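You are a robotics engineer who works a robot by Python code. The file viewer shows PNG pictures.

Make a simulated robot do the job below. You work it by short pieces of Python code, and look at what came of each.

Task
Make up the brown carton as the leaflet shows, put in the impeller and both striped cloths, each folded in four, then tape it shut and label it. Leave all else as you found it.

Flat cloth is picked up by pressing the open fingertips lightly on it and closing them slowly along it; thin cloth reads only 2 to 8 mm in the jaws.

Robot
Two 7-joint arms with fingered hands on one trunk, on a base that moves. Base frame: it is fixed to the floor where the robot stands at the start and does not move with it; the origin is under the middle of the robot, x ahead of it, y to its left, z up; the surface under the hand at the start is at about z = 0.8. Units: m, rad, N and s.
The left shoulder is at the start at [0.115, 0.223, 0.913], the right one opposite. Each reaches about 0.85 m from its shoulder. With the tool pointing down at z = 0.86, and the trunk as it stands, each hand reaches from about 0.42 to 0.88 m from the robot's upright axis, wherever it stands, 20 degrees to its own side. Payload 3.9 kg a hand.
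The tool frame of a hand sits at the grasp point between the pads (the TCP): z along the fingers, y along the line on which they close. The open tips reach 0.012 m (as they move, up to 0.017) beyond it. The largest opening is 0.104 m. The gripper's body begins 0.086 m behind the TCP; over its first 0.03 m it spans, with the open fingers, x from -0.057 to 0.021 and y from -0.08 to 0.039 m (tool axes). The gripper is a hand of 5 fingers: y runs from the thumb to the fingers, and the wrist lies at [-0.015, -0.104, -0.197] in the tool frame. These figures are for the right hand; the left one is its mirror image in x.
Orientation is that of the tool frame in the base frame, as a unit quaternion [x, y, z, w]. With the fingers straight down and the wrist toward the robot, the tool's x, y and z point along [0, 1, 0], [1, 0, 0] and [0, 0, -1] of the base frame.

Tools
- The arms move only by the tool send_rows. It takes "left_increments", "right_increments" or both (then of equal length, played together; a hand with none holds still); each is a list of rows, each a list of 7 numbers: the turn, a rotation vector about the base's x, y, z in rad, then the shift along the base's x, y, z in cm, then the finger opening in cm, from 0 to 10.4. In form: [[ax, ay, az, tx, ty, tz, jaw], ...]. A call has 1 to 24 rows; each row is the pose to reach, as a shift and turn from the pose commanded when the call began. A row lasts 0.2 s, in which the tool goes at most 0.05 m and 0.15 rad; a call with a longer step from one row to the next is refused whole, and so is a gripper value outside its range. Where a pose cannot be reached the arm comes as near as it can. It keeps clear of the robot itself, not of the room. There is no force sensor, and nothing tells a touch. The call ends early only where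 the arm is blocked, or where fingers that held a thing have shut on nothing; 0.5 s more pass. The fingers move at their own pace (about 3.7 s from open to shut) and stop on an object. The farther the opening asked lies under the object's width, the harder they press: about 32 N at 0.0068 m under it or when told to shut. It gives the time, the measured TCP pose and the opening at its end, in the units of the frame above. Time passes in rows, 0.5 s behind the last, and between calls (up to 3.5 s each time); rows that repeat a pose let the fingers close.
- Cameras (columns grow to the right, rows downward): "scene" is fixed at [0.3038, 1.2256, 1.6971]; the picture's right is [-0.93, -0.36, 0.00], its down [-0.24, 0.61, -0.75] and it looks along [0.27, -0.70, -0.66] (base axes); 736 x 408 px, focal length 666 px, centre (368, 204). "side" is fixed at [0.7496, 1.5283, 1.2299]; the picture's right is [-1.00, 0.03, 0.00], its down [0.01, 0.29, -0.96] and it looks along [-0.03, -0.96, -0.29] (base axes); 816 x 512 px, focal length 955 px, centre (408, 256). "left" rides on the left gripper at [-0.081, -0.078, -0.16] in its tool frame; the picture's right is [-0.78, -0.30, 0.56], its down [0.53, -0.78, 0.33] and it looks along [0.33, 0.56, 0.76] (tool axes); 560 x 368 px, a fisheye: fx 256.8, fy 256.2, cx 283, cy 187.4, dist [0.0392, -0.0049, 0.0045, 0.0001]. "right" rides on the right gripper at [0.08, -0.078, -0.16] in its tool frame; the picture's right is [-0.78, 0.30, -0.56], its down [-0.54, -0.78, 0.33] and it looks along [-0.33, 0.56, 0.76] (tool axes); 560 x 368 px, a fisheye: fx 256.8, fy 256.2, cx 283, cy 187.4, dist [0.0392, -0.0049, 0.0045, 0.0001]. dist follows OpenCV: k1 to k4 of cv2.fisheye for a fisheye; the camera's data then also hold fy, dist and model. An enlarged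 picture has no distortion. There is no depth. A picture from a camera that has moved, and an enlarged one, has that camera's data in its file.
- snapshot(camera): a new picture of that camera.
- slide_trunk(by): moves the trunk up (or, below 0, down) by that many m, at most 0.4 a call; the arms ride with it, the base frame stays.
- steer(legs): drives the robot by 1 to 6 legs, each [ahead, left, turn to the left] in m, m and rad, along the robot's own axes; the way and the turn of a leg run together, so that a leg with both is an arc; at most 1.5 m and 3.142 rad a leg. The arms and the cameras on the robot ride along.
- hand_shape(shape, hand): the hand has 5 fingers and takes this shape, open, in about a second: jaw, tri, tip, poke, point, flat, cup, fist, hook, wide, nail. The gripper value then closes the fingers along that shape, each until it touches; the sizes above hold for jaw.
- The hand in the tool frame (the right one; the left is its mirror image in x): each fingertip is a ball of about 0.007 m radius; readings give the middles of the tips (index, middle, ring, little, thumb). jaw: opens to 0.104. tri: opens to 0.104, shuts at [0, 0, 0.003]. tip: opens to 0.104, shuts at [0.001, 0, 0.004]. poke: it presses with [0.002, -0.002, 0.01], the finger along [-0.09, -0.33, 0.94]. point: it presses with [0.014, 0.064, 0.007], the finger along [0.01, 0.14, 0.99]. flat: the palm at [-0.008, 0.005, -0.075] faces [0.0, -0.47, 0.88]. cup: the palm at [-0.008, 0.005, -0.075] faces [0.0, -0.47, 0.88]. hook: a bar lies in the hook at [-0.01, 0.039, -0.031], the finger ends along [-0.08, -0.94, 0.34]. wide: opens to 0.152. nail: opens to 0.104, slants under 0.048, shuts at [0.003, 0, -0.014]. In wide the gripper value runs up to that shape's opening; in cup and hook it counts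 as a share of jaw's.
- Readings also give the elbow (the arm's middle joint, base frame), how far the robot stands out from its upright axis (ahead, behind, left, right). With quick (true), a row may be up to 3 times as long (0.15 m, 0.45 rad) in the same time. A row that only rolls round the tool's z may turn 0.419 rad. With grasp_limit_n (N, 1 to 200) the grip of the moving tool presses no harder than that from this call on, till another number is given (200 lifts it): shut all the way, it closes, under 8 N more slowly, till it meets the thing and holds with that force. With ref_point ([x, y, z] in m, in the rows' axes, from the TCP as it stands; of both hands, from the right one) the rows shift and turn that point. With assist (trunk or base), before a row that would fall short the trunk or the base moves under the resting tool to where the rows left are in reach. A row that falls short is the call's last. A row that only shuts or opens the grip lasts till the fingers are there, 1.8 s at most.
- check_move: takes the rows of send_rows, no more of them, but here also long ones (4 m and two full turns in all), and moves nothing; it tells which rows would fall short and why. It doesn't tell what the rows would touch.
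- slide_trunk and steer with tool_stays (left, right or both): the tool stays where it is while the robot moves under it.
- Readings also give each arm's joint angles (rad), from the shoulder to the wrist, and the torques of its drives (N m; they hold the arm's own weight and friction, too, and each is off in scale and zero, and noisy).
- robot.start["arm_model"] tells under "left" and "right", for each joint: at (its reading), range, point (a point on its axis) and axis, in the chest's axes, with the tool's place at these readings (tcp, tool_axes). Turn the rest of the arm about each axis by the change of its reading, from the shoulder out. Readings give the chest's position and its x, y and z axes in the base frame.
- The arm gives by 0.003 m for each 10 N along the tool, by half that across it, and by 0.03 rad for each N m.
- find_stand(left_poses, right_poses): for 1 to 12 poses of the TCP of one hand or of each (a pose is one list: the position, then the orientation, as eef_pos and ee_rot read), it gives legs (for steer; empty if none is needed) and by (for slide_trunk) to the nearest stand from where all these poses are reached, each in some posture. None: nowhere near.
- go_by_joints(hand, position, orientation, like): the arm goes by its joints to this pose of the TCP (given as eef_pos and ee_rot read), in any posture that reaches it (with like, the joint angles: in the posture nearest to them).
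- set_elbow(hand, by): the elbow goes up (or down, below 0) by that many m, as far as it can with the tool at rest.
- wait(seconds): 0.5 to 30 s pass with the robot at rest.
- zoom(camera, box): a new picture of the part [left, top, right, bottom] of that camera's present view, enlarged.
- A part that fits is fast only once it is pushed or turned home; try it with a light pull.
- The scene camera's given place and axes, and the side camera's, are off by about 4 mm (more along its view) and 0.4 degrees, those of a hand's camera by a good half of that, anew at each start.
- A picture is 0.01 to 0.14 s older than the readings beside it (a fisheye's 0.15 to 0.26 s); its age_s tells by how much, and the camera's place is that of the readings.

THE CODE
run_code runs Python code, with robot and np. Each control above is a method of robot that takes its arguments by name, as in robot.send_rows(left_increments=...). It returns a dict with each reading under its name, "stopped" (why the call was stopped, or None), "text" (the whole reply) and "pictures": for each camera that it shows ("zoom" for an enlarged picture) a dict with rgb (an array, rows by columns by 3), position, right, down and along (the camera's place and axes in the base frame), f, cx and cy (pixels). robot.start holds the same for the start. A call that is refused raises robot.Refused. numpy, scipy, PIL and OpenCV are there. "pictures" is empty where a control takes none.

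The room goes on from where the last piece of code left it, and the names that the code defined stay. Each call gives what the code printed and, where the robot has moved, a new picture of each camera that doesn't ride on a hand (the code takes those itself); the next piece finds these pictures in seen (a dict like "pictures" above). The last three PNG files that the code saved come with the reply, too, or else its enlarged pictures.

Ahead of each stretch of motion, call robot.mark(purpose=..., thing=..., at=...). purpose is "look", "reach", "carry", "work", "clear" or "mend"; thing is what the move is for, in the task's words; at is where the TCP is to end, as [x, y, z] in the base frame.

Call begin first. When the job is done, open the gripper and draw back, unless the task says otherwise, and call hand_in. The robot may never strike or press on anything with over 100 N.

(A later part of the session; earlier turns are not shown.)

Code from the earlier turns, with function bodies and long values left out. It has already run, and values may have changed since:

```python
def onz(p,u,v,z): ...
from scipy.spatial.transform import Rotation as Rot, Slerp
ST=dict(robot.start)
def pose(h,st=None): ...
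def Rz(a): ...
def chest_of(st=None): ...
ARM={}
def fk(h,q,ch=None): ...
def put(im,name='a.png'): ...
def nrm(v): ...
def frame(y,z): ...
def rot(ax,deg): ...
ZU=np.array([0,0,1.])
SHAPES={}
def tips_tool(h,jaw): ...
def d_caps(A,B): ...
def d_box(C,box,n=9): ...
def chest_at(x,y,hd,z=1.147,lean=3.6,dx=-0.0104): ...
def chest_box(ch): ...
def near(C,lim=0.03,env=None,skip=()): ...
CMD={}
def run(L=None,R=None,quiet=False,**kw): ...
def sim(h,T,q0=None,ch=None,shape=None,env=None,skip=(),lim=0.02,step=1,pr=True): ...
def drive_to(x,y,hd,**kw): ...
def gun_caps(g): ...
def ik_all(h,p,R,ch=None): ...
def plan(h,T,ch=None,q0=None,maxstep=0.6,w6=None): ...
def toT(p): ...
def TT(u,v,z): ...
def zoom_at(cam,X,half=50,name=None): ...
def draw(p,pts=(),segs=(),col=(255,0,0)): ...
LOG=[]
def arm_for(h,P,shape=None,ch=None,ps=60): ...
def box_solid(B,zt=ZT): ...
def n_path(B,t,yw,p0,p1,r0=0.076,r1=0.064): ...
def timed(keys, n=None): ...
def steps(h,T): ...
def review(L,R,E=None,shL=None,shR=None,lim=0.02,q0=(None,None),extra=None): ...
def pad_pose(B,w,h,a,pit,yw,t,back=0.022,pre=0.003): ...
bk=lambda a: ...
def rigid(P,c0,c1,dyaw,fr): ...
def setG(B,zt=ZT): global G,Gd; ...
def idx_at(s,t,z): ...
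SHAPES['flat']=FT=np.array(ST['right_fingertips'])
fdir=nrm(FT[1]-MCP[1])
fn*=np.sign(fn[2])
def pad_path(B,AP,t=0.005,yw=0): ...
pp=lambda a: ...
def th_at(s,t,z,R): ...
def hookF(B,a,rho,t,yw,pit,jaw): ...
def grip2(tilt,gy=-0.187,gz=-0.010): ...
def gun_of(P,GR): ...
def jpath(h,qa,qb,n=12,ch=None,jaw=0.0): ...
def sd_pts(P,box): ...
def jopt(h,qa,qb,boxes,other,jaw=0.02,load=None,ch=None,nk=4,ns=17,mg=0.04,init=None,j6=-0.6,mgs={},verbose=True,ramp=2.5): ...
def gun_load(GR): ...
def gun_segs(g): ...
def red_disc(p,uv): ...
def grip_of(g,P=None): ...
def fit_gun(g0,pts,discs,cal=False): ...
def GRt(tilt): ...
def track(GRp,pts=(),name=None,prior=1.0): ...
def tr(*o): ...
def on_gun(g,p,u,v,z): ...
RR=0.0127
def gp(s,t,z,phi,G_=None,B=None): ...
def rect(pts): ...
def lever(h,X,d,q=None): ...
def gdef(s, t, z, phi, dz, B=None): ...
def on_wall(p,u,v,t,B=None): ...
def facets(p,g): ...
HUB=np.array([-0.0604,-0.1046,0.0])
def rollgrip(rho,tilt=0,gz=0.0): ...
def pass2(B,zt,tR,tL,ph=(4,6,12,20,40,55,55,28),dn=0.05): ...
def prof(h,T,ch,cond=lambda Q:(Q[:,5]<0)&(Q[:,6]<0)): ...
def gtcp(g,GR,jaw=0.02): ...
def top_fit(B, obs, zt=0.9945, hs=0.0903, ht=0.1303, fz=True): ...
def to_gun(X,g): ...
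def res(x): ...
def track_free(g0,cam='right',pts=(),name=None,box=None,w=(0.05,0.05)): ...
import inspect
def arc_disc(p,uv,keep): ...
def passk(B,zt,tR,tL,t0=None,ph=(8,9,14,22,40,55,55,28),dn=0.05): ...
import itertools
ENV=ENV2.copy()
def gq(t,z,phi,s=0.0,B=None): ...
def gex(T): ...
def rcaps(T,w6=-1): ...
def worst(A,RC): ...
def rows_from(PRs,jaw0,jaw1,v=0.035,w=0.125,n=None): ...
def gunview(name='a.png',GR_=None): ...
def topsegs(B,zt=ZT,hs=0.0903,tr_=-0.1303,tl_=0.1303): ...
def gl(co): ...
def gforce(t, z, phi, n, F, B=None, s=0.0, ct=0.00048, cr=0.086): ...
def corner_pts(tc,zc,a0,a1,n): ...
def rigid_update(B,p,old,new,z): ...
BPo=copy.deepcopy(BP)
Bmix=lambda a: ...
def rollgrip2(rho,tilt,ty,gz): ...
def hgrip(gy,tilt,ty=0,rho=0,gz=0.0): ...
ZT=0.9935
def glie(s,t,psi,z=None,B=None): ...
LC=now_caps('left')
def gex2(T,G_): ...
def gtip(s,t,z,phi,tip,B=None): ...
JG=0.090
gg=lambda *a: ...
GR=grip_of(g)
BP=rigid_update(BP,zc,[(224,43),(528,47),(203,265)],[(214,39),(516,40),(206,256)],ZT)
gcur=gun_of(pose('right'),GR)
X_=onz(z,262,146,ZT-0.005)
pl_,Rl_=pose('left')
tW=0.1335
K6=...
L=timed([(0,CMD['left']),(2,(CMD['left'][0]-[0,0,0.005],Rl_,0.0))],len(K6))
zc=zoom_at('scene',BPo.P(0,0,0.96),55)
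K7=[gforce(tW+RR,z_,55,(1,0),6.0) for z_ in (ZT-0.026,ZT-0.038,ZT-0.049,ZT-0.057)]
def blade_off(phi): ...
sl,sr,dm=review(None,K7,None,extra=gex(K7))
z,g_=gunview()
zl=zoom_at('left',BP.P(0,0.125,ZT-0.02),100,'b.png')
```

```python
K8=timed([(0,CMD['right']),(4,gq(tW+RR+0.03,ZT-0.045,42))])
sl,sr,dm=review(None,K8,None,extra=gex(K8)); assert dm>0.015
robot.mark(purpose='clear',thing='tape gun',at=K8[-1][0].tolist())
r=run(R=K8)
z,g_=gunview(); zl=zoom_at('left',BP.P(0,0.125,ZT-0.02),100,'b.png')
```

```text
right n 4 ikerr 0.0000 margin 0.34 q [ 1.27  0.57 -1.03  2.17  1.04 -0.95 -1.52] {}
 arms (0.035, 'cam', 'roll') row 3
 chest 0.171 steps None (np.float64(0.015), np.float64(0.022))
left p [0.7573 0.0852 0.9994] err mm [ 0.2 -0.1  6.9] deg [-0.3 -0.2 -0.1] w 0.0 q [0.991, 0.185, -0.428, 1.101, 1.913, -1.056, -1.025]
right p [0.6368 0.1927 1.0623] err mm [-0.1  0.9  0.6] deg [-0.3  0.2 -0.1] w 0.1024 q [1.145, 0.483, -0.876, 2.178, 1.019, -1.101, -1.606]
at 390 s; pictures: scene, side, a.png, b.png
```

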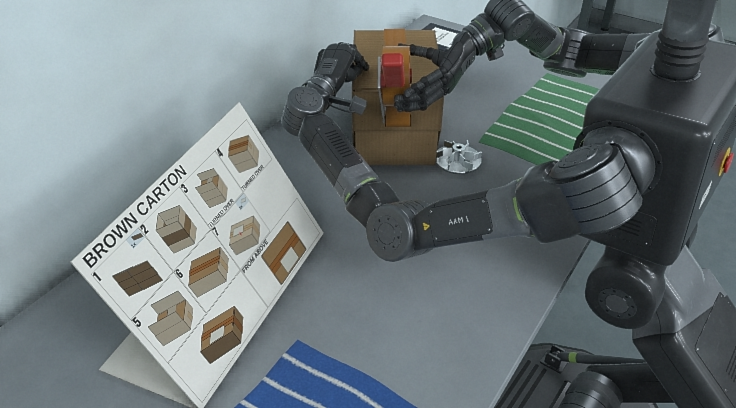

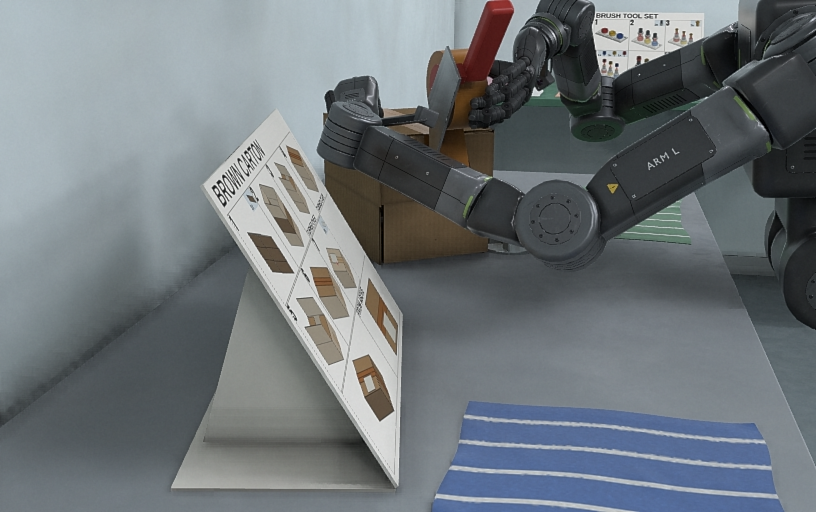

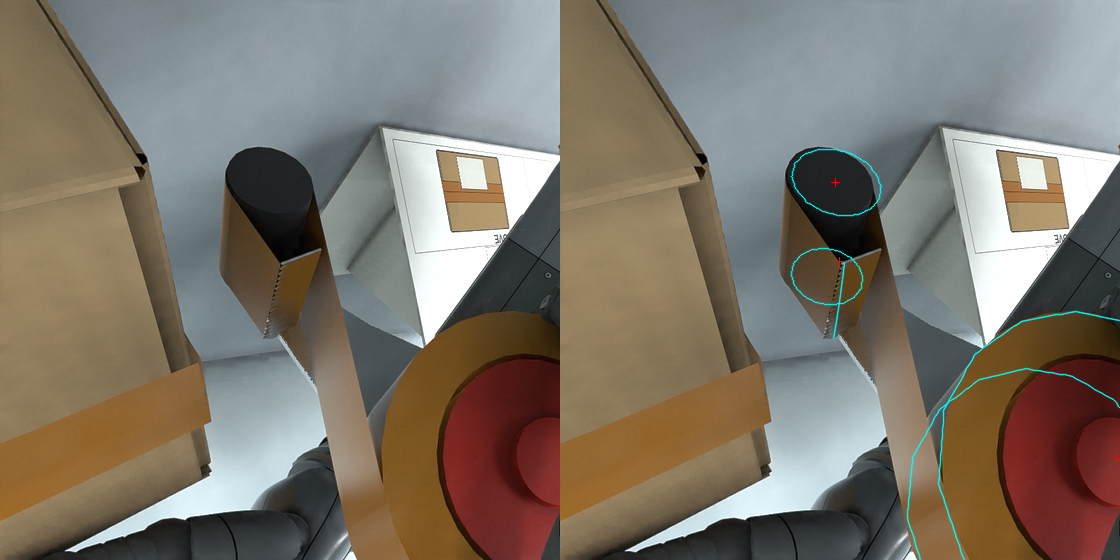

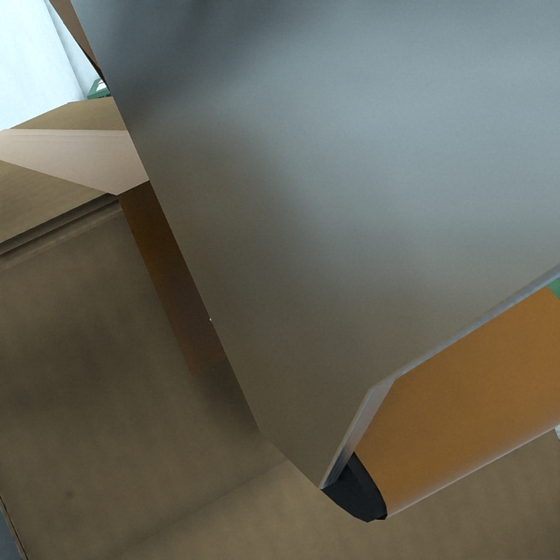

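```python
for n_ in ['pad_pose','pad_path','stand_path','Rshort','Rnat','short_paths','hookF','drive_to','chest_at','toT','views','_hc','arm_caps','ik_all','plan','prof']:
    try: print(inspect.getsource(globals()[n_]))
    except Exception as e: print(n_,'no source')
print(FT,fdir,fn,SHAPES)
print({k:(toT(v[0]).round(3),v[2]) for k,v in ENV.items()})
print(toT(BP.P(0,0,0)),BP.yaw+12.3)
```

```text
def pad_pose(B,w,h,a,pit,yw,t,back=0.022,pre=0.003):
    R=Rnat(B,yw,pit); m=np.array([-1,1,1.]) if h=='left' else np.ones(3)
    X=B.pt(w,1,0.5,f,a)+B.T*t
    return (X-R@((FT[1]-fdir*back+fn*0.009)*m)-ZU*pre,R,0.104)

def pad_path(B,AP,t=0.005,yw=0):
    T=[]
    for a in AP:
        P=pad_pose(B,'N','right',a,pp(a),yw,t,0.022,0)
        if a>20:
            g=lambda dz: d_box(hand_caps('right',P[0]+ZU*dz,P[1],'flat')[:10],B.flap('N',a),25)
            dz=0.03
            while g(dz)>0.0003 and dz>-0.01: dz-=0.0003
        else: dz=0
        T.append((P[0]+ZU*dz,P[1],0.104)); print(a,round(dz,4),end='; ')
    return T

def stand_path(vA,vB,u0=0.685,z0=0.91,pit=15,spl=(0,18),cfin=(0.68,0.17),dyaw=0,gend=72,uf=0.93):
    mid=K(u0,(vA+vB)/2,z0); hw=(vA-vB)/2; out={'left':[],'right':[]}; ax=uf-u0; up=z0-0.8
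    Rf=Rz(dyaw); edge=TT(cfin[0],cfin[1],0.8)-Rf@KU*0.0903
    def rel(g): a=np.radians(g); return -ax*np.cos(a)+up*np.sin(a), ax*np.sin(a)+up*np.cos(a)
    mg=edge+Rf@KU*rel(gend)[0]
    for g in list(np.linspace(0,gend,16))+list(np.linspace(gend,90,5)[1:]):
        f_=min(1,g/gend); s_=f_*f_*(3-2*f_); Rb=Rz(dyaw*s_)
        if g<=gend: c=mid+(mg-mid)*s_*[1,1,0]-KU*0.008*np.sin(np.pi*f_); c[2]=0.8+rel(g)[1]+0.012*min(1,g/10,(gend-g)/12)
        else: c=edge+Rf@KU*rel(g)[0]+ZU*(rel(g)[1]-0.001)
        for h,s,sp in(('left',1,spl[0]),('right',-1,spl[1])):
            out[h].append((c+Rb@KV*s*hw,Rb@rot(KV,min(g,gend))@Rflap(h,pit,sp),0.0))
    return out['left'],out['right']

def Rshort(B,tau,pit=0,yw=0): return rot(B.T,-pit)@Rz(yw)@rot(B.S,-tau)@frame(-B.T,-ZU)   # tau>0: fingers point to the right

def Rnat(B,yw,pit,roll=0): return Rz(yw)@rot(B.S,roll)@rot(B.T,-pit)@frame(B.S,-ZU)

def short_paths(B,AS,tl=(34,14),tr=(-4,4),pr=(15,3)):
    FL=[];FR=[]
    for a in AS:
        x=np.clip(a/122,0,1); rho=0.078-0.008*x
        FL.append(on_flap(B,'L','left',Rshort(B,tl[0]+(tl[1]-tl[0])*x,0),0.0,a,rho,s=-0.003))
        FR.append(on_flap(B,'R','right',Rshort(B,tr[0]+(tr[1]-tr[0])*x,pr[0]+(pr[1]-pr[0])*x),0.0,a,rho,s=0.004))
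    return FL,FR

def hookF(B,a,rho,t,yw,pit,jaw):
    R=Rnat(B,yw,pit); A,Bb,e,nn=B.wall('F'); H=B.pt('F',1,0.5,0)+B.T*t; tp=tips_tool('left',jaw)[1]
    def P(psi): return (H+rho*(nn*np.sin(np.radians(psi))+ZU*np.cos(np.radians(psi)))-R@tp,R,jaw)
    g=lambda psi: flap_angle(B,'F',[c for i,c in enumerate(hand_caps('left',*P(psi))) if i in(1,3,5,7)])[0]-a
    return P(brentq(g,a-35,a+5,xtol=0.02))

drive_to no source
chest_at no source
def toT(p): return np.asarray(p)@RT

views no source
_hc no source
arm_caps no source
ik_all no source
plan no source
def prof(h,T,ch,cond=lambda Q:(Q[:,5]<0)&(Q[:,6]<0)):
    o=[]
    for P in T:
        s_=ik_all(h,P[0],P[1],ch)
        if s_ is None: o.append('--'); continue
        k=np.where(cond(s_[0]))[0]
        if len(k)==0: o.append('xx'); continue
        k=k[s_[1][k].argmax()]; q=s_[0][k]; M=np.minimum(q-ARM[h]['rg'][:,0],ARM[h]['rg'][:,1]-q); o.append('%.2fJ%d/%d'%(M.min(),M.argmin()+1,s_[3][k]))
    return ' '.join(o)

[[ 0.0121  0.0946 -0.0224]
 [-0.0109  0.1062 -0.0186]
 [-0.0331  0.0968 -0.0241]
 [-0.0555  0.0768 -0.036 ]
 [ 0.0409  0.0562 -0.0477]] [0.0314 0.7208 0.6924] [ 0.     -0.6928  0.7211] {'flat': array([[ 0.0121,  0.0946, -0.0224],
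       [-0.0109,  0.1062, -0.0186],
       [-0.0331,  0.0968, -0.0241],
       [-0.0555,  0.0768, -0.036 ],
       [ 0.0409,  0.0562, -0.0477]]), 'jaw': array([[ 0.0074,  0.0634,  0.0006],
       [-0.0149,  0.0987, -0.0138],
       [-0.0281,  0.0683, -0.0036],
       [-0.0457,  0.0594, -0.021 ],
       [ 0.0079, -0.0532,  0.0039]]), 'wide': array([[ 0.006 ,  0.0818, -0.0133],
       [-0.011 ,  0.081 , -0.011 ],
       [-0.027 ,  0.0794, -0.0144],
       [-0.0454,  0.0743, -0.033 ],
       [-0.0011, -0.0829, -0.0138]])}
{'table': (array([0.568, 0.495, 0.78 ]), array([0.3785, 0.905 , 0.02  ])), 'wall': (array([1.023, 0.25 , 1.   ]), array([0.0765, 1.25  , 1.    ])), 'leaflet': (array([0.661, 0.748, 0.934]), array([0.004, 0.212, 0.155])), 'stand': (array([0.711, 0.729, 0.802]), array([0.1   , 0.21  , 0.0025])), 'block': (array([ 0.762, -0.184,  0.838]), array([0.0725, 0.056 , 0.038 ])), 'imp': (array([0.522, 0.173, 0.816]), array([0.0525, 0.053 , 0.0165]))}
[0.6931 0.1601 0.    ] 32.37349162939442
at 390 s; pictures: none, as the robot has not moved
```

```python
rows=[]
for r_ in LOG:
    b=r_['robot x, y, heading']; c_=np.array(r_['chest position']); hd=b[2]; d_=c_[:2]-b[:2]
    rows.append((c_[2],d_@[np.cos(hd),np.sin(hd)],np.degrees(np.arcsin(-r_['chest axes'][0][2]))))
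rows=np.array(rows); 
for zz in np.unique(rows[:,0].round(2)): print(zz,rows[rows[:,0].round(2)==zz].mean(0).round(4),(rows[:,0].round(2)==zz).sum())
print(robot.start['chest position'],robot.start['chest axes'],robot.start.get('trunk travel left (down, up)'))
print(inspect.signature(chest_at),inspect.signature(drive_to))
print(np.array(ARM['right']['pt']).round(3) if 'pt' in ARM['right'] else ARM['right'].keys())
print(fk('right',np.array(ST['right_joint angles']))[2].round(3))
```

```text
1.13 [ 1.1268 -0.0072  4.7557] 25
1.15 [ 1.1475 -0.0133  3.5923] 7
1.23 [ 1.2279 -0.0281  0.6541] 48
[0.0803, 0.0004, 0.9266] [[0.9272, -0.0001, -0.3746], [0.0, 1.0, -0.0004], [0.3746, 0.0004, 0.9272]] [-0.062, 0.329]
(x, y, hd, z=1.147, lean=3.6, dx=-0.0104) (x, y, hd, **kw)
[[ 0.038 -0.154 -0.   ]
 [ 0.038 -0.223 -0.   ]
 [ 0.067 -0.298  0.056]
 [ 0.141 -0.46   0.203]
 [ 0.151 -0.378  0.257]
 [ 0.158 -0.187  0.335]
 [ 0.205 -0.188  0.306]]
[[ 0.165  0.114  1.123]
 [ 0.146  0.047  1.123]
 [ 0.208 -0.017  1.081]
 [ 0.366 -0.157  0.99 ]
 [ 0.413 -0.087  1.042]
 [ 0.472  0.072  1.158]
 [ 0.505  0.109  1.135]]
at 390 s; pictures: none, as the robot has not moved
```

```python
from scipy.interpolate import PchipInterpolator as PC
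_zs=[0.9266,1.1268,1.1475,1.2279,1.28]
_dx=PC(_zs,[0.0803,-0.0072,-0.0133,-0.0281,-0.03]); _ln=PC(_zs,[22.0,4.756,3.592,0.654,0.0])
def chest_T(u,v,hd,z):
    c=TT(u,v,0); return chest_at(c[0],c[1],hd-12.3,z,float(_ln(z)),float(_dx(z)))
cb=chest_box(chest_of()); print(cb[0]-chest_of()[0],cb[2])
for z_ in (1.128,1.08,1.04,1.0):
    cb=chest_box(chest_T(0.116,0.2,0,z_)); Cn=np.array([cb[0]+cb[1]@(cb[2]*s_) for s_ in itertools.product((-1,1),repeat=3)]); k=toT(Cn); print(z_,k[(k[:,0]>0.1)][:,[0,2]].round(3).tolist()[:2])
# carton as a rigid body: origin = centre of the closed end's outer face; axes S,T,U (U points from the closed to the open end)
def Rflat(h,d,n):
    m=np.array([-1,1,1.]) if h=='left' else np.ones(3); fd=nrm(fdir*m); fnn=nrm(fn*m-fd*(fn*m@fd)); A=np.stack([fd,fnn,np.cross(fd,fnn)],1)
    return np.stack([d,n,np.cross(d,n)],1)@A.T
def squeeze(h,c,S_,T_,beta,tilt=14,hw=0.1325,gap=0.0,lead=0.025):
    # c: point on the carton's long axis; beta: pitch of the fingers below S; the pads lie on the end wall
    sg=1 if h=='left' else -1; m=np.array([-sg,1,1.]); d0=S_*np.cos(np.radians(beta))-ZU*np.sin(np.radians(beta)); n0=-sg*T_
    ct,st=np.cos(np.radians(tilt)),np.sin(np.radians(tilt)); R_=Rflat(h,d0*ct+n0*st,n0*ct-d0*st)
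    X=c+sg*T_*(hw+0.007+gap)+d0*lead
    return (X-R_@(FT[1]*m),R_,0.104)
c0=BP.P(0,0.002,0.942)
for h in('left','right'):
    P=squeeze(h,c0,BP.S,BP.T,12); m=np.array([-1,1,1.]) if h=='left' else np.ones(3); print(h,BP.inv(P[0]+(FT*m)@P[1].T).round(3).tolist())
```

```text
[-0.004   0.0011 -0.0498] [0.11 0.14 0.15]
1.128 [[0.202, 0.92], [0.226, 1.219]]
1.08 [[0.207, 0.867], [0.248, 1.164]]
1.04 [[0.211, 0.823], [0.268, 1.117]]
1.0 [[0.215, 0.779], [0.29, 1.069]]
left [[0.018, 0.139, 0.962], [0.024, 0.142, 0.937], [0.009, 0.142, 0.918], [-0.019, 0.142, 0.902], [-0.019, 0.141, 1.001]]
right [[0.018, -0.135, 0.962], [0.024, -0.138, 0.937], [0.009, -0.138, 0.918], [-0.019, -0.138, 0.902], [-0.019, -0.137, 1.001]]
at 390 s; pictures: none, as the robot has not moved
```

```python
HW,HS,DA,DF=0.1325,0.0925,0.0515,0.142   # half length, half width, axis depth, axis to flap ends
def low(gam):
    # lowest carton point below the axis; gam=0 upside down, 90 on its side, 180 upright
    a=np.radians(gam); return max(-(-s_*np.sin(a)+u_*np.cos(a)) for s_ in(-HS,HS) for u_ in(DA,-DF))
def tip_stage(c0,yaw0,c1,yaw1,g0,beta0,n=16,lift=0.03,gap=0.0,tilt=14,lead=0.025,gend=90):
    out={'left':[],'right':[]}; body=[]
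    for x in np.linspace(0,1,n+1):
        a=np.clip((x-0.08)/0.84,0,1); a=0.5*a+0.5*a*a*(3-2*a); gam=g0+gend*a; yw=yaw0+(yaw1-yaw0)*a; c=c0+(c1-c0)*a
        m_=min(1,x/0.15)*min(1,(1-x)/0.12); c=np.array([c[0],c[1],0.8+low(gam)+m_*(lift*(1-a)+0.012*a)])
        S_,T_=Rz(yw)[:,0],Rz(yw)[:,1]; body.append((c,yw,gam))
        for h in out: out[h].append(squeeze(h,c,S_,T_,beta0+gend*a,tilt,HW,gap,lead))
    return out['left'],out['right'],body
def body_box(b):
    c,yw,gam=b; Rb=Rz(yw)@rot([0,1,0],gam); return (c+Rb@np.array([0,0,(DA-DF)/2]),Rb,np.array([HS,HW,(DA+DF)/2]))
c0=BP.P(0,0.002,0.942); cE=TT(0.727,0.20,0); cF=TT(0.682,0.20,0)
res_=[]
for b0 in (0,8):
    L1,R1,Bd1=tip_stage(c0,BP.yaw,cE,-12.3,0,b0); L2,R2,Bd2=tip_stage(cE,-12.3,cF,-12.3,90,b0+4,lift=0.015)
    for vb in (0.10,0.16,0.22):
        for zc_ in (1.128,1.08,1.05):
            ch=chest_T(0.116,vb,0,zc_); print(b0,vb,zc_,[plan(h,T[::2],ch,w6=-1)[1] for h,T in(('left',L1),('right',R1),('left',L2),('right',R2))])
```

```text
0 0.1 1.128 ['margin 0.12 swivel 48..66', 'margin 0.50 swivel 84..90', 'margin 0.35 swivel 48..66', 'margin 0.16 swivel 48..54']
0 0.1 1.08 ['margin 0.08 swivel 54..72', 'margin 0.51 swivel 84..90', 'margin 0.35 swivel 59..72', 'margin 0.09 swivel 59..66']
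0 0.1 1.05 ['margin 0.04 swivel 54..78', 'margin 0.42 swivel 78..90', 'margin 0.31 swivel 66..72', 'margin 0.06 swivel 66..72']
0 0.16 1.128 ['margin 0.12 swivel 48..59', 'margin 0.33 swivel 36..54', 'margin 0.33 swivel 48..59', 'margin 0.24 swivel 54..54']
0 0.16 1.08 ['margin 0.12 swivel 54..72', 'margin 0.35 swivel 54..66', 'margin 0.20 swivel 66..66', 'margin 0.12 swivel 59..66']
0 0.16 1.05 ['break 5', 'margin 0.36 swivel 59..72', 'margin 0.27 swivel 66..72', 'margin 0.08 swivel 66..72']
0 0.22 1.128 ['margin 0.10 swivel 42..54', 'margin 0.34 swivel 29..59', 'margin 0.27 swivel 54..59', 'margin 0.34 swivel 54..59']
0 0.22 1.08 ['margin 0.08 swivel 54..66', 'margin 0.32 swivel 48..66', 'margin 0.14 swivel 59..66', 'margin 0.17 swivel 59..66']
0 0.22 1.05 ['break 5', 'margin 0.33 swivel 54..72', 'margin 0.09 swivel 66..72', 'margin 0.10 swivel 66..72']
8 0.1 1.128 ['margin 0.16 swivel 48..84', 'unreach 8', 'margin 0.29 swivel 54..78', 'margin 0.33 swivel 48..59']
8 0.1 1.08 ['margin 0.10 swivel 54..90', 'margin 0.33 swivel 54..78', 'margin 0.29 swivel 59..84', 'margin 0.30 swivel 59..72']
8 0.1 1.05 ['margin 0.05 swivel 59..96', 'margin 0.33 swivel 66..84', 'margin 0.31 swivel 66..90', 'margin 0.24 swivel 66..78']
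8 0.16 1.128 ['margin 0.20 swivel 48..78', 'margin 0.32 swivel 29..72', 'margin 0.32 swivel 48..72', 'margin 0.33 swivel 48..66']
8 0.16 1.08 ['margin 0.07 swivel 54..84', 'margin 0.32 swivel 48..84', 'margin 0.31 swivel 59..78', 'margin 0.31 swivel 59..72']
8 0.16 1.05 ['break 4', 'margin 0.31 swivel 54..84', 'margin 0.30 swivel 66..84', 'margin 0.29 swivel 66..78']
8 0.22 1.128 ['margin 0.17 swivel 42..72', 'margin 0.31 swivel 36..78', 'margin 0.33 swivel 48..72', 'margin 0.30 swivel 48..72']
8 0.22 1.08 ['margin 0.02 swivel 54..78', 'margin 0.32 swivel 48..84', 'margin 0.32 swivel 59..78', 'margin 0.33 swivel 59..78']
8 0.22 1.05 ['break 4', 'margin 0.30 swivel 54..90', 'margin 0.32 swivel 66..78', 'margin 0.31 swivel 66..84']
at 390 s; pictures: none, as the robot has not moved
```

```python
for vE in (0.20,0.25):
  for b0 in (8,14):
    cE_=TT(0.727,vE,0); cF_=TT(0.682,vE,0)
    L1,R1,Bd1=tip_stage(c0,BP.yaw,cE_,-12.3,0,b0); L2,R2,Bd2=tip_stage(cE_,-12.3,cF_,-12.3,90,b0+2,lift=0.015)
    for nm,ch in (('now',chest_of()),('v.2',chest_T(0.116,0.2,0,1.128)),('v.18 hd5',chest_T(0.116,0.18,5,1.128))):
        print(vE,b0,nm,[plan(h,T[::2],ch,w6=-1)[1] for h,T in(('left',L1),('right',R1),('left',L2),('right',R2))])
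L1,R1,Bd1=tip_stage(c0,BP.yaw,cE,-12.3,0,8); print(prof('left',L1[::2],chest_T(0.116,0.18,0,1.128),lambda Q:Q[:,5]<0))
def gpark(u,v,yawT): Rg=Rz(yawT-12.3); return (TT(u,v,0.830)-Rg@HUB,Rg)
for yw in (-15,0,15):
    gP=gpark(0.585,-0.17,yw); P=gtcp(gP,GR,0.104); a=arm_for('right',P,ps=70); print(yw,toT(gP[0]).round(3),a[1].round(2),a[0].round(2),near(a[2],0.06),d_box(gun_caps(gP),box_solid(BP)).round(3),near(gun_caps(gP),0.08,skip=('table',)))
```

```text
0.2 8 now ['margin 0.11 swivel 29..59', 'unreach 8', 'margin 0.35 swivel 48..59', 'margin 0.31 swivel 54..78']
0.2 8 v.2 ['margin 0.19 swivel 42..72', 'margin 0.33 swivel 36..78', 'margin 0.33 swivel 48..66', 'margin 0.33 swivel 48..66']
0.2 8 v.18 hd5 ['break 7', 'margin 0.31 swivel 29..72', 'margin 0.32 swivel 48..72', 'margin 0.35 swivel 48..66']
0.2 14 now ['unreach 7', 'unreach 7', 'margin 0.32 swivel 54..66', 'margin 0.26 swivel 59..96']
0.2 14 v.2 ['break 7', 'unreach 7', 'margin 0.30 swivel 59..78', 'margin 0.30 swivel 59..78']
0.2 14 v.18 hd5 ['unreach 7', 'margin 0.28 swivel 54..90', 'margin 0.25 swivel 54..78', 'margin 0.33 swivel 59..78']
0.25 8 now ['margin 0.11 swivel 29..66', 'unreach 8', 'margin 0.31 swivel 48..59', 'margin 0.30 swivel 48..72']
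0.25 8 v.2 ['margin 0.19 swivel 42..78', 'margin 0.32 swivel 29..66', 'margin 0.31 swivel 48..72', 'margin 0.32 swivel 48..59']
0.25 8 v.18 hd5 ['break 7', 'margin 0.34 swivel 29..66', 'margin 0.33 swivel 48..78', 'margin 0.33 swivel 48..59']
0.25 14 now ['break 7', 'unreach 7', 'margin 0.30 swivel 54..72', 'margin 0.29 swivel 54..90']
0.25 14 v.2 ['break 7', 'unreach 7', 'margin 0.31 swivel 59..84', 'margin 0.33 swivel 59..78']
0.25 14 v.18 hd5 ['unreach 7', 'unreach 8', 'margin 0.21 swivel 54..84', 'margin 0.32 swivel 54..72']
0.20J7/48 0.26J6/48 0.29J4/108 0.34J4/119 0.27J6/48 0.42J7/59 0.76J3/102 0.54J6/108 0.45J5/114
-15 [ 0.67  -0.085  0.83 ] 0.75 [ 0.47  1.2  -0.4   1.77  0.93 -1.09  0.83] {'table': 0.022, 'block': 0.039} 0.075 {'block': 0.035}
0 [ 0.645 -0.065  0.83 ] 0.83 [ 0.46  1.21 -0.37  1.68  1.16 -1.01  0.44] {'table': 0.022, 'block': 0.034} 0.066 {'block': 0.049}
15 [ 0.616 -0.053  0.83 ] 0.94 [ 0.54  1.21 -0.43  1.57  1.41 -1.01  0.03] {'table': 0.022, 'block': 0.029} 0.077 {'block': 0.044}
at 390 s; pictures: none, as the robot has not moved
```

```python
gP=gpark(0.58,-0.17,0); PP=gtcp(gP,GR,JG); print(BP.inv(TT(0.58,-0.17,0)))
gg=lambda *a: gtcp(gtip(*a),GR,JG)
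R=timed([(0,CMD['right']),(5,gg(-0.015,0.19,1.15,38,3)),(12,gg(-0.05,0.06,1.18,-2,25)),(20,gg(-0.13,-0.08,1.13,-52,55)),(28,gg(-0.23,-0.19,1.0,-100,82)),(33,(PP[0]+[0,0,0.04],PP[1],JG)),(37,(PP[0]+[0,0,0.0005],PP[1],JG))])
BOX={'box':body_box((c0,BP.yaw,0))}
sr=sim('right',R,pr=True); RCs=[a_[1]+e for a_,e in zip(sr,gex(R))]
print([round(float(d_box(C,BOX['box'])),3) for C in RCs]); print([round(float(d_caps(C,LC)),3) for C in RCs]); print([round(float(d_box(C,ENV['block'])),3) for C in RCs[25:]],steps('right',R))
print(np.array([a_[0] for a_ in sr[::4]]).round(2))
# left goal: its pre-squeeze pose as seen from the next stand
def rebase(P,b_from,b_to):
    A_=Rz(np.degrees(b_to[2]-b_from[2])); return (np.r_[b_to[:2],0]+A_@(P[0]-np.r_[b_from[:2],0]),A_@P[1],P[2])
bN=np.r_[TT(0.116,0.20,0)[:2],np.radians(-12.3)]; bC=np.array(ST['robot x, y, heading'])
PLs=rebase(squeeze('left',c0,BP.S,BP.T,7,gap=0.035),bN,bC); a=arm_for('left',PLs,'flat',ps=55); print(toT(PLs[0]),a[0].round(2),a[1],near(a[2],0.08))
```

```text
[-0.2723 -0.2182  0.    ]
right n 37 ikerr 0.0000 margin 0.34 q [ 0.76  1.36 -0.82  1.7   1.25 -0.84  0.52] {}
[0.029, 0.029, 0.029, 0.034, 0.04, 0.043, 0.044, 0.047, 0.051, 0.058, 0.066, 0.075, 0.08, 0.085, 0.09, 0.095, 0.099, 0.103, 0.107, 0.107, 0.105, 0.098, 0.088, 0.077, 0.066, 0.055, 0.048, 0.046, 0.048, 0.051, 0.057, 0.064, 0.067, 0.067, 0.067, 0.067, 0.067]
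[0.038, 0.046, 0.06, 0.077, 0.085, 0.09, 0.101, 0.108, 0.113, 0.121, 0.13, 0.139, 0.146, 0.152, 0.16, 0.168, 0.177, 0.187, 0.196, 0.201, 0.201, 0.202, 0.203, 0.207, 0.212, 0.22, 0.229, 0.24, 0.253, 0.268, 0.286, 0.304, 0.314, 0.319, 0.324, 0.328, 0.33]
[0.15, 0.131, 0.111, 0.092, 0.074, 0.059, 0.052, 0.049, 0.047, 0.043, 0.041, 0.041] (np.float64(0.032), np.float64(0.141))
[[ 1.21  0.52 -0.92  2.17  1.05 -1.05 -1.57]
 [ 1.5   0.6  -0.96  2.11  1.35 -1.02 -1.48]
 [ 1.49  0.71 -0.83  1.95  1.7  -1.06 -1.45]
 [ 1.36  0.74 -0.58  1.74  1.88 -1.23 -1.24]
 [ 1.28  0.86 -0.48  1.67  1.89 -1.28 -0.88]
 [ 1.2   1.   -0.45  1.61  1.86 -1.3  -0.54]
 [ 1.12  1.2  -0.54  1.65  1.73 -1.23 -0.18]
 [ 1.01  1.34 -0.67  1.69  1.57 -1.12  0.16]
 [ 0.83  1.39 -0.8   1.73  1.3  -0.93  0.51]
 [ 0.76  1.36 -0.82  1.7   1.25 -0.84  0.52]]
[0.5891 0.2951 0.9618] [ 0.79  0.32 -1.32  2.16 -0.66 -1.78  2.87] 0.1312838105719205 {'table': 0.015}
at 390 s; pictures: none, as the robot has not moved
```

```python
def tip_stage(c0,yaw0,c1,yaw1,g0,beta0,n=16,lift=0.03,gap=0.0,tl=(14,14),trr=(14,14),lead=0.025,gend=90,bl=0):
    out={'left':[],'right':[]}; body=[]
    for x in np.linspace(0,1,n+1):
        a=np.clip((x-0.08)/0.84,0,1); a=0.5*a+0.5*a*a*(3-2*a); gam=g0+gend*a; yw=yaw0+(yaw1-yaw0)*a; c=c0+(c1-c0)*a
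        m_=min(1,x/0.15)*min(1,(1-x)/0.12); c=np.array([c[0],c[1],0.8+low(gam)+m_*(lift*(1-a)+0.012*a)])
        S_,T_=Rz(yw)[:,0],Rz(yw)[:,1]; body.append((c,yw,gam))
        for h,tt_ in(('left',tl),('right',trr)): out[h].append(squeeze(h,c,S_,T_,beta0+(bl if h=='left' else 0)+gend*a,tt_[0]+(tt_[1]-tt_[0])*a,HW,gap,lead))
    return out['left'],out['right'],body
def swiv(h,P,ch,pss=(24,36,48,60,72)):
    s_=ik_all(h,P[0],P[1],ch)
    if s_ is None: return 'unreach'
    Qs,ms,el_,ps=s_; o=[]
    for p_ in pss:
        k=np.where((Qs[:,5]<0)&(np.abs(ps-p_)<3.1))[0]
        o.append('%d:-'%p_ if not len(k) else '%d:m%.2f z%.2f J3%.1f'%(p_,ms[k[0]],el_[k[0]][2],Qs[k[0],2]))
    return ' | '.join(o)
cE=TT(0.727,0.21,0); cF=TT(0.682,0.21,0)
for zc_ in (1.128,1.17):
    ch=chest_T(0.116,0.20,0,zc_)
    L1,R1,Bd1=tip_stage(c0,BP.yaw,cE,-12.3,0,8,tl=(36,14)); L2,R2,Bd2=tip_stage(cE,-12.3,cF,-12.3,90,12,lift=0.015)
    print(zc_,[plan(h,T[::2],ch,w6=-1)[1] for h,T in(('left',L1),('right',R1),('left',L2),('right',R2))])
    for nm,h,T in(('L1','left',L1),('R1','right',R1),('L2','left',L2),('R2','right',R2)):
        for i in (0,8,16): print('  ',nm,i,swiv(h,T[i],ch))
```

```text
1.128 ['margin 0.14 swivel 48..72', 'margin 0.32 swivel 36..72', 'margin 0.31 swivel 48..72', 'margin 0.32 swivel 48..72']
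   L1 0 24:- | 36:- | 48:- | 60:m0.07 z0.91 J3-1.3 | 72:-
   L1 8 24:m0.21 z0.92 J3-0.3 | 36:m0.33 z0.95 J3-0.5 | 48:m0.37 z0.98 J3-0.6 | 60:m0.26 z1.02 J3-0.8 | 72:m0.16 z1.07 J3-1.1
   L1 16 24:m0.11 z1.08 J3-0.4 | 36:m0.15 z1.08 J3-0.6 | 48:m0.20 z1.09 J3-0.8 | 60:m0.25 z1.10 J3-1.0 | 72:m0.31 z1.11 J3-1.2
   R1 0 24:- | 36:m0.95 z0.89 J3-0.3 | 48:m0.95 z0.92 J3-0.5 | 60:m0.80 z0.95 J3-0.7 | 72:m0.50 z0.99 J3-1.0
   R1 8 24:m0.27 z0.97 J3-0.3 | 36:m0.40 z0.99 J3-0.5 | 48:m0.54 z1.02 J3-0.7 | 60:m0.69 z1.06 J3-0.9 | 72:m0.84 z1.10 J3-1.2
   R1 16 24:m0.13 z1.08 J3-0.4 | 36:m0.17 z1.09 J3-0.6 | 48:m0.22 z1.09 J3-0.8 | 60:m0.27 z1.10 J3-1.0 | 72:m0.32 z1.11 J3-1.2
   L2 0 24:- | 36:- | 48:m0.55 z0.88 J3-0.7 | 60:m0.39 z0.92 J3-0.9 | 72:m0.09 z0.96 J3-1.1
   L2 8 24:m0.27 z0.91 J3-0.3 | 36:m0.39 z0.94 J3-0.5 | 48:m0.52 z0.97 J3-0.7 | 60:m0.65 z1.01 J3-0.9 | 72:m0.58 z1.05 J3-1.1
   L2 16 24:m0.01 z1.01 J3-0.4 | 36:m0.08 z1.02 J3-0.6 | 48:m0.16 z1.04 J3-0.8 | 60:m0.25 z1.05 J3-1.0 | 72:m0.34 z1.07 J3-1.2
   R2 0 24:- | 36:- | 48:m0.56 z0.88 J3-0.7 | 60:m0.34 z0.91 J3-0.9 | 72:m0.06 z0.96 J3-1.2
   R2 8 24:m0.27 z0.91 J3-0.4 | 36:m0.39 z0.94 J3-0.5 | 48:m0.52 z0.97 J3-0.7 | 60:m0.61 z1.01 J3-0.9 | 72:m0.53 z1.05 J3-1.2
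   R2 16 24:m0.02 z1.01 J3-0.4 | 36:m0.10 z1.02 J3-0.6 | 48:m0.18 z1.04 J3-0.8 | 60:m0.26 z1.05 J3-1.0 | 72:m0.35 z1.07 J3-1.2
1.17 ['unreach 8', 'unreach 8', 'margin 0.32 swivel 42..66', 'margin 0.33 swivel 42..59']
   L1 0 24:- | 36:m0.32 z0.88 J3-0.9 | 48:m0.14 z0.91 J3-1.1 | 60:- | 72:-
   L1 8 24:m0.33 z0.94 J3-0.3 | 36:m0.44 z0.97 J3-0.5 | 48:m0.41 z1.00 J3-0.7 | 60:m0.29 z1.05 J3-0.9 | 72:m0.18 z1.09 J3-1.1
   L1 16 unreach
   R1 0 24:m0.78 z0.91 J3-0.1 | 36:m0.91 z0.93 J3-0.3 | 48:m0.93 z0.95 J3-0.5 | 60:m0.69 z0.98 J3-0.7 | 72:m0.38 z1.02 J3-1.0
   R1 8 24:m0.35 z1.00 J3-0.3 | 36:m0.47 z1.02 J3-0.5 | 48:m0.61 z1.04 J3-0.7 | 60:m0.75 z1.08 J3-0.9 | 72:m0.90 z1.12 J3-1.2
   R1 16 unreach
   L2 0 24:- | 36:m0.68 z0.89 J3-0.5 | 48:m0.65 z0.91 J3-0.7 | 60:m0.30 z0.95 J3-0.9 | 72:-
   L2 8 24:m0.38 z0.94 J3-0.3 | 36:m0.49 z0.96 J3-0.5 | 48:m0.62 z0.99 J3-0.7 | 60:m0.70 z1.03 J3-0.9 | 72:m0.62 z1.08 J3-1.2
   L2 16 24:m0.12 z1.05 J3-0.4 | 36:m0.18 z1.06 J3-0.6 | 48:m0.24 z1.07 J3-0.8 | 60:m0.31 z1.09 J3-1.0 | 72:m0.38 z1.10 J3-1.2
   R2 0 24:- | 36:m0.69 z0.88 J3-0.6 | 48:m0.57 z0.91 J3-0.8 | 60:m0.24 z0.95 J3-1.0 | 72:-
   R2 8 24:m0.38 z0.94 J3-0.4 | 36:m0.49 z0.96 J3-0.5 | 48:m0.62 z0.99 J3-0.7 | 60:m0.66 z1.03 J3-0.9 | 72:m0.57 z1.07 J3-1.2
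   R2 16 24:m0.13 z1.05 J3-0.4 | 36:m0.19 z1.06 J3-0.6 | 48:m0.26 z1.07 J3-0.8 | 60:m0.33 z1.09 J3-1.0 | 72:m0.40 z1.10 J3-1.3
at 390 s; pictures: none, as the robot has not moved
```

```python
JS=0.06
def sq2(h,c,S_,T_,p,tau,gap=0.0,jaw=JS):
    sg=1 if h=='left' else -1; n=-sg*T_; y=S_*np.cos(np.radians(p))+ZU*np.sin(np.radians(p)); d=S_*np.sin(np.radians(p))-ZU*np.cos(np.radians(p))
    R_=frame(y,d*np.cos(np.radians(tau))+n*np.sin(np.radians(tau))); tp=tips_tool(h,jaw)
    e=(tp[0]-tp[4])@R_.T@n/np.linalg.norm(tp[0]-tp[4]); ax=nrm(np.cross(n,y)); R_=Rot.from_rotvec(ax*np.arcsin(e)).as_matrix()@R_
    return (c+sg*T_*(HW+0.007+gap)-R_@((tp[0]+tp[4])/2),R_,jaw)
def tip_stage(c0,yaw0,c1,yaw1,g0,p0,n=16,lift=0.03,gap=0.0,tl=(25,25),trr=(25,25),act=90,dc=0.0,pl=0):
    out={'left':[],'right':[]}; body=[]
    for x in np.linspace(0,1,n+1):
        a=np.clip((x-0.08)/0.84,0,1); a=0.5*a+0.5*a*a*(3-2*a); gam=g0+90*a; yw=yaw0+(yaw1-yaw0)*a; c=c0+(c1-c0)*a
        m_=min(1,x/0.15)*min(1,(1-x)/0.12); c=np.array([c[0],c[1],0.8+low(gam)+m_*(lift*(1-a)+0.012*a)])
        S_,T_=Rz(yw)[:,0],Rz(yw)[:,1]; body.append((c,yw,gam))
        for h,tt_ in(('left',tl),('right',trr)): out[h].append(sq2(h,c,S_,T_,p0+(pl if h=='left' else 0)-min(act,90*a),tt_[0]+(tt_[1]-tt_[0])*a,gap))
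    return out['left'],out['right'],body
for h in('left','right'):
    P=sq2(h,c0,BP.S,BP.T,45,25); print(h,BP.inv(P[0]+tips_tool(h,JS)@P[1].T).round(3).tolist())
for vb,zc_ in ((0.2,1.128),(0.14,1.128)):
    ch=chest_T(0.116,vb,0,zc_)
    L1,R1,Bd1=tip_stage(c0,BP.yaw,cE,-12.3,0,50,tl=(45,25),trr=(20,20)); L2,R2,Bd2=tip_stage(cE,-12.3,cF,-12.3,90,45,lift=0.015)
    print(vb,zc_,[plan(h,T[::2],ch,w6=-1)[1] for h,T in(('left',L1),('right',R1),('left',L2),('right',R2))])
    for nm,h,T in(('L1','left',L1),('R1','right',R1),('L2','left',L2),('R2','right',R2)):
        for i in (0,8,16): print('  ',nm,i,swiv(h,T[i],ch,(36,48,60,72,84,96)))
```

```text
left [[0.026, 0.141, 0.969], [0.031, 0.157, 0.963], [0.033, 0.173, 0.96], [0.025, 0.194, 0.964], [-0.026, 0.142, 0.915]]
right [[0.026, -0.137, 0.969], [0.031, -0.153, 0.963], [0.033, -0.169, 0.96], [0.025, -0.19, 0.964], [-0.026, -0.138, 0.915]]
0.2 1.128 ['margin 0.23 swivel 48..54', 'margin 0.34 swivel 18..54', 'margin 0.32 swivel 48..54', 'margin 0.33 swivel 48..54']
   L1 0 36:- | 48:- | 60:m0.34 z0.90 J3-1.2 | 72:m0.34 z0.94 J3-1.4 | 84:m0.34 z0.99 J3-1.7 | 96:m0.29 z1.03 J3-1.9
   L1 8 36:m0.46 z0.92 J3-0.4 | 48:m0.50 z0.96 J3-0.6 | 60:m0.50 z1.00 J3-0.8 | 72:m0.50 z1.05 J3-1.1 | 84:m0.50 z1.10 J3-1.4 | 96:m0.50 z1.15 J3-1.7
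   L1 16 36:m0.28 z1.04 J3-0.6 | 48:m0.34 z1.05 J3-0.8 | 60:m0.41 z1.07 J3-1.0 | 72:m0.48 z1.08 J3-1.2 | 84:m0.55 z1.10 J3-1.5 | 96:m0.62 z1.12 J3-1.7
   R1 0 36:m0.91 z0.91 J3-0.4 | 48:m0.80 z0.93 J3-0.6 | 60:m0.48 z0.96 J3-0.8 | 72:m0.03 z1.00 J3-1.1 | 84:- | 96:m0.41 z1.07 J3-1.7
   R1 8 36:m0.60 z0.99 J3-0.5 | 48:m0.72 z1.02 J3-0.7 | 60:m0.85 z1.05 J3-0.9 | 72:m0.98 z1.09 J3-1.2 | 84:m1.10 z1.12 J3-1.4 | 96:m0.84 z1.16 J3-1.7
   R1 16 36:m0.27 z1.05 J3-0.6 | 48:m0.32 z1.06 J3-0.8 | 60:m0.38 z1.08 J3-1.0 | 72:m0.44 z1.09 J3-1.2 | 84:m0.51 z1.11 J3-1.5 | 96:m0.56 z1.12 J3-1.7
   L2 0 36:- | 48:m0.72 z0.88 J3-0.6 | 60:m0.72 z0.92 J3-0.8 | 72:m0.72 z0.96 J3-1.1 | 84:m0.72 z1.00 J3-1.4 | 96:m0.62 z1.05 J3-1.7
   L2 8 36:m0.58 z0.93 J3-0.4 | 48:m0.70 z0.96 J3-0.6 | 60:m0.82 z1.00 J3-0.9 | 72:m0.83 z1.04 J3-1.1 | 84:m0.83 z1.08 J3-1.4 | 96:m0.83 z1.13 J3-1.7
   L2 16 36:m0.20 z0.99 J3-0.6 | 48:m0.28 z1.01 J3-0.8 | 60:m0.37 z1.03 J3-1.0 | 72:m0.46 z1.05 J3-1.2 | 84:m0.56 z1.08 J3-1.5 | 96:m0.65 z1.10 J3-1.7
   R2 0 36:- | 48:m0.71 z0.88 J3-0.6 | 60:m0.71 z0.92 J3-0.9 | 72:m0.71 z0.96 J3-1.1 | 84:m0.71 z1.00 J3-1.4 | 96:m0.65 z1.04 J3-1.7
   R2 8 36:m0.58 z0.93 J3-0.5 | 48:m0.69 z0.96 J3-0.7 | 60:m0.81 z0.99 J3-0.9 | 72:m0.82 z1.04 J3-1.1 | 84:m0.82 z1.08 J3-1.4 | 96:m0.82 z1.13 J3-1.7
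   R2 16 36:m0.20 z0.99 J3-0.6 | 48:m0.29 z1.01 J3-0.8 | 60:m0.38 z1.03 J3-1.0 | 72:m0.47 z1.05 J3-1.2 | 84:m0.57 z1.08 J3-1.5 | 96:m0.66 z1.10 J3-1.7
0.14 1.128 ['margin 0.19 swivel 48..54', 'margin 0.49 swivel 90..96', 'margin 0.35 swivel 42..59', 'margin 0.36 swivel 48..54']
   L1 0 36:- | 48:- | 60:m0.29 z0.90 J3-1.0 | 72:m0.29 z0.94 J3-1.3 | 84:m0.29 z0.99 J3-1.6 | 96:m0.29 z1.03 J3-1.9
   L1 8 36:m0.50 z0.92 J3-0.3 | 48:m0.50 z0.96 J3-0.5 | 60:m0.50 z1.00 J3-0.7 | 72:m0.50 z1.05 J3-1.0 | 84:m0.50 z1.10 J3-1.4 | 96:m0.50 z1.16 J3-1.8
   L1 16 36:m0.27 z1.05 J3-0.6 | 48:m0.33 z1.06 J3-0.8 | 60:m0.39 z1.07 J3-1.0 | 72:m0.45 z1.09 J3-1.2 | 84:m0.52 z1.10 J3-1.5 | 96:m0.57 z1.12 J3-1.7
   R1 0 36:m0.84 z0.90 J3-0.4 | 48:m0.95 z0.93 J3-0.6 | 60:m0.64 z0.96 J3-0.9 | 72:m0.03 z0.99 J3-1.1 | 84:m0.21 z1.03 J3-1.4 | 96:m0.55 z1.07 J3-1.7
   R1 8 36:m0.60 z0.99 J3-0.5 | 48:m0.71 z1.02 J3-0.7 | 60:m0.84 z1.05 J3-0.9 | 72:m0.96 z1.08 J3-1.2 | 84:m1.02 z1.12 J3-1.4 | 96:m0.88 z1.16 J3-1.7
   R1 16 36:m0.31 z1.06 J3-0.6 | 48:m0.36 z1.07 J3-0.8 | 60:m0.41 z1.08 J3-1.0 | 72:m0.46 z1.09 J3-1.3 | 84:m0.49 z1.11 J3-1.5 | 96:m0.49 z1.12 J3-1.7
   L2 0 36:- | 48:m0.75 z0.89 J3-0.4 | 60:m0.75 z0.92 J3-0.6 | 72:m0.75 z0.96 J3-0.9 | 84:m0.75 z1.00 J3-1.2 | 96:m0.51 z1.05 J3-1.6
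   L2 8 36:m0.60 z0.93 J3-0.3 | 48:m0.73 z0.96 J3-0.5 | 60:m0.86 z1.00 J3-0.8 | 72:m0.86 z1.04 J3-1.1 | 84:m0.86 z1.09 J3-1.4 | 96:m0.82 z1.13 J3-1.8
   L2 16 36:m0.18 z1.00 J3-0.5 | 48:m0.26 z1.01 J3-0.7 | 60:m0.35 z1.03 J3-1.0 | 72:m0.44 z1.05 J3-1.2 | 84:m0.53 z1.08 J3-1.4 | 96:m0.61 z1.10 J3-1.7
   R2 0 36:- | 48:m0.73 z0.88 J3-0.8 | 60:m0.73 z0.92 J3-1.0 | 72:m0.73 z0.96 J3-1.2 | 84:m0.73 z1.00 J3-1.5 | 96:m0.70 z1.04 J3-1.8
   R2 8 36:m0.56 z0.93 J3-0.6 | 48:m0.66 z0.96 J3-0.7 | 60:m0.77 z0.99 J3-1.0 | 72:m0.84 z1.04 J3-1.2 | 84:m0.84 z1.08 J3-1.4 | 96:m0.84 z1.13 J3-1.7
   R2 16 36:m0.24 z0.99 J3-0.6 | 48:m0.32 z1.01 J3-0.8 | 60:m0.41 z1.03 J3-1.0 | 72:m0.50 z1.05 J3-1.2 | 84:m0.59 z1.07 J3-1.5 | 96:m0.68 z1.10 J3-1.7
at 390 s; pictures: none, as the robot has not moved
```

```python
JS=0.014; DA,DF=0.064,0.1295
def sq2(h,c,S_,T_,p,tau,gap=0.0,jaw=None):
    jaw=jaw or JS; sg=1 if h=='left' else -1; n=-sg*T_; y=S_*np.cos(np.radians(p))+ZU*np.sin(np.radians(p)); d=S_*np.sin(np.radians(p))-ZU*np.cos(np.radians(p))
    R_=frame(y,d*np.cos(np.radians(tau))+n*np.sin(np.radians(tau))); tp=tips_tool(h,jaw)
    e=(tp[0]-tp[4])@R_.T@n/np.linalg.norm(tp[0]-tp[4]); ax=nrm(np.cross(n,y)); R_=Rot.from_rotvec(ax*np.arcsin(e)*0.8).as_matrix()@R_
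    return (c+sg*T_*(HW+0.007+gap)-R_@((tp[0]+tp[4])/2),R_,jaw)
def lowpt(gam):
    a=np.radians(gam); return min(((s_*np.cos(a)+u_*np.sin(a),-s_*np.sin(a)+u_*np.cos(a)) for s_ in(-HS,HS) for u_ in(DA,-DF)),key=lambda q:q[1])
def tip_stage(c0,yaw0,c1,yaw1,g0,p0,act=65,n=13,n2=5,lift=0.03,gap=0.0,tl=(25,25),trr=(25,25),clear_=0.012):
    out={'left':[],'right':[]}; body=[]; S1=Rz(yaw1)[:,0]
    edge=c1+S1*lowpt(g0+89.9)[0]; cm=edge-S1*lowpt(g0+act)[0]
    def add(c,yw,gam,a,pa):
        body.append((c,yw,gam))
        for h,tt_ in(('left',tl),('right',trr)): out[h].append(sq2(h,c,Rz(yw)[:,0],Rz(yw)[:,1],p0-pa,tt_[0]+(tt_[1]-tt_[0])*a,gap))
    for x in np.linspace(0,1,n+1):
        a=np.clip((x-0.1)/0.9,0,1); a=0.5*a+0.5*a*a*(3-2*a); gam=g0+act*a; c=c0+(cm-c0)*a
        m_=min(1,x/0.18)*min(1,(1-x)/0.2); add(np.array([c[0],c[1],0.8-lowpt(gam)[1]+m_*(lift*(1-a)+clear_*a)]),yaw0+(yaw1-yaw0)*a,gam,a,act*a)
    for x in np.linspace(0,1,n2+1)[1:]:
        gam=g0+act+(89.9-act)*np.sin(x*np.pi/2)**1.0; lp=lowpt(gam); c=edge-S1*lp[0]; add(np.array([c[0],c[1],0.8-lp[1]]),yaw1,gam,1,act)
    return out['left'],out['right'],body
c0=BP.P(0,0.002,ZT-DA); cE=TT(0.716,0.21,0); cF=TT(0.682,0.21,0)
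for h in('left','right'):
    P=sq2(h,c0,BP.S,BP.T,27,25); print(h,BP.inv(P[0]+tips_tool(h,JS)@P[1].T).round(3).tolist())
for nm_,ch in (('now',chest_of()),('v.2',chest_T(0.116,0.2,0,1.128))):
    L1,R1,Bd1=tip_stage(c0,BP.yaw,cE,-12.3,0,29,tl=(40,25),trr=(20,20)); L2,R2,Bd2=tip_stage(cE,-12.3,cF,-12.3,90,27,lift=0.015)
    print(nm_,[plan(h,T[::2],ch,w6=-1)[1] for h,T in(('left',L1),('right',R1),('left',L2),('right',R2))])
for nm,h,T in(('L1','left',L1),('R1','right',R1),('L2','left',L2),('R2','right',R2)):
    for i in (0,7,18): print('  ',nm,i,swiv(h,T[i],ch,(36,48,60,72,84,96)))
print([round(float(d_box([(ENV['imp'][0]+[0,0,-0.005]+0.04*np.array([np.cos(a),np.sin(a),0]),ENV['imp'][0]+[0,0,0.006],0.012) for a in np.arange(0,6.28,0.5)],body_box(b))),3) for b in Bd1+Bd2])
```

```text
left [[0.013, 0.141, 0.937], [0.014, 0.156, 0.929], [0.014, 0.172, 0.926], [0.01, 0.191, 0.93], [-0.013, 0.142, 0.922]]
right [[0.013, -0.137, 0.937], [0.014, -0.152, 0.929], [0.014, -0.168, 0.926], [0.01, -0.187, 0.93], [-0.013, -0.138, 0.922]]
now ['margin 0.21 swivel 42..59', 'margin 0.33 swivel 36..66', 'margin 0.36 swivel 59..59', 'margin 0.34 swivel 54..59']
v.2 ['margin 0.23 swivel 54..59', 'margin 0.33 swivel 48..66', 'margin 0.35 swivel 59..59', 'margin 0.35 swivel 59..59']
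   L1 0 36:- | 48:m0.29 z0.88 J3-1.0 | 60:m0.29 z0.92 J3-1.2 | 72:m0.29 z0.96 J3-1.4 | 84:m0.26 z1.01 J3-1.6 | 96:m0.23 z1.07 J3-1.9
   L1 7 36:m0.24 z0.92 J3-0.5 | 48:m0.34 z0.96 J3-0.6 | 60:m0.44 z1.00 J3-0.8 | 72:m0.44 z1.05 J3-1.1 | 84:m0.44 z1.11 J3-1.4 | 96:m0.44 z1.16 J3-1.7
   L1 18 36:m0.24 z1.01 J3-0.6 | 48:m0.33 z1.03 J3-0.8 | 60:m0.42 z1.05 J3-1.0 | 72:m0.52 z1.07 J3-1.2 | 84:m0.62 z1.10 J3-1.5 | 96:m0.72 z1.13 J3-1.7
   R1 0 36:m0.91 z0.93 J3-0.4 | 48:m1.02 z0.96 J3-0.6 | 60:m1.12 z0.99 J3-0.8 | 72:m1.11 z1.02 J3-1.1 | 84:m0.85 z1.06 J3-1.4 | 96:m0.41 z1.10 J3-1.7
   R1 7 36:m0.44 z0.99 J3-0.5 | 48:m0.56 z1.02 J3-0.7 | 60:m0.69 z1.05 J3-0.9 | 72:m0.83 z1.09 J3-1.2 | 84:m0.97 z1.13 J3-1.4 | 96:m0.84 z1.17 J3-1.7
   R1 18 36:m0.22 z1.02 J3-0.6 | 48:m0.29 z1.04 J3-0.8 | 60:m0.38 z1.06 J3-1.0 | 72:m0.47 z1.08 J3-1.2 | 84:m0.56 z1.10 J3-1.5 | 96:m0.66 z1.13 J3-1.7
   L2 0 36:- | 48:m0.64 z0.90 J3-0.6 | 60:m0.64 z0.94 J3-0.8 | 72:m0.64 z0.98 J3-1.1 | 84:m0.64 z1.03 J3-1.4 | 96:m0.64 z1.08 J3-1.7
   L2 7 36:m0.44 z0.93 J3-0.4 | 48:m0.55 z0.96 J3-0.6 | 60:m0.68 z1.00 J3-0.8 | 72:m0.75 z1.05 J3-1.1 | 84:m0.75 z1.09 J3-1.4 | 96:m0.75 z1.14 J3-1.7
   L2 18 36:m0.20 z0.98 J3-0.5 | 48:m0.30 z1.00 J3-0.8 | 60:m0.41 z1.02 J3-1.0 | 72:m0.52 z1.05 J3-1.2 | 84:m0.64 z1.08 J3-1.4 | 96:m0.75 z1.11 J3-1.7
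   R2 0 36:- | 48:m0.64 z0.90 J3-0.6 | 60:m0.64 z0.94 J3-0.9 | 72:m0.64 z0.98 J3-1.1 | 84:m0.64 z1.03 J3-1.4 | 96:m0.64 z1.08 J3-1.7
   R2 7 36:m0.43 z0.93 J3-0.5 | 48:m0.54 z0.96 J3-0.7 | 60:m0.67 z1.00 J3-0.9 | 72:m0.75 z1.04 J3-1.1 | 84:m0.75 z1.09 J3-1.4 | 96:m0.75 z1.14 J3-1.7
   R2 18 36:m0.21 z0.98 J3-0.6 | 48:m0.30 z1.00 J3-0.8 | 60:m0.41 z1.02 J3-1.0 | 72:m0.53 z1.05 J3-1.2 | 84:m0.64 z1.08 J3-1.5 | 96:m0.76 z1.11 J3-1.7
[-0.007, -0.007, 0.009, 0.024, 0.037, 0.05, 0.058, 0.061, 0.06, 0.053, 0.043, 0.03, 0.016, 0.005, 0.008, 0.01, 0.011, 0.012, 0.012, 0.012, 0.012, 0.008, 0.014, 0.028, 0.042, 0.051, 0.056, 0.055, 0.049, 0.041, 0.029, 0.017, 0.008, 0.011, 0.013, 0.014, 0.015, 0.015]
at 390 s; pictures: none, as the robot has not moved
```

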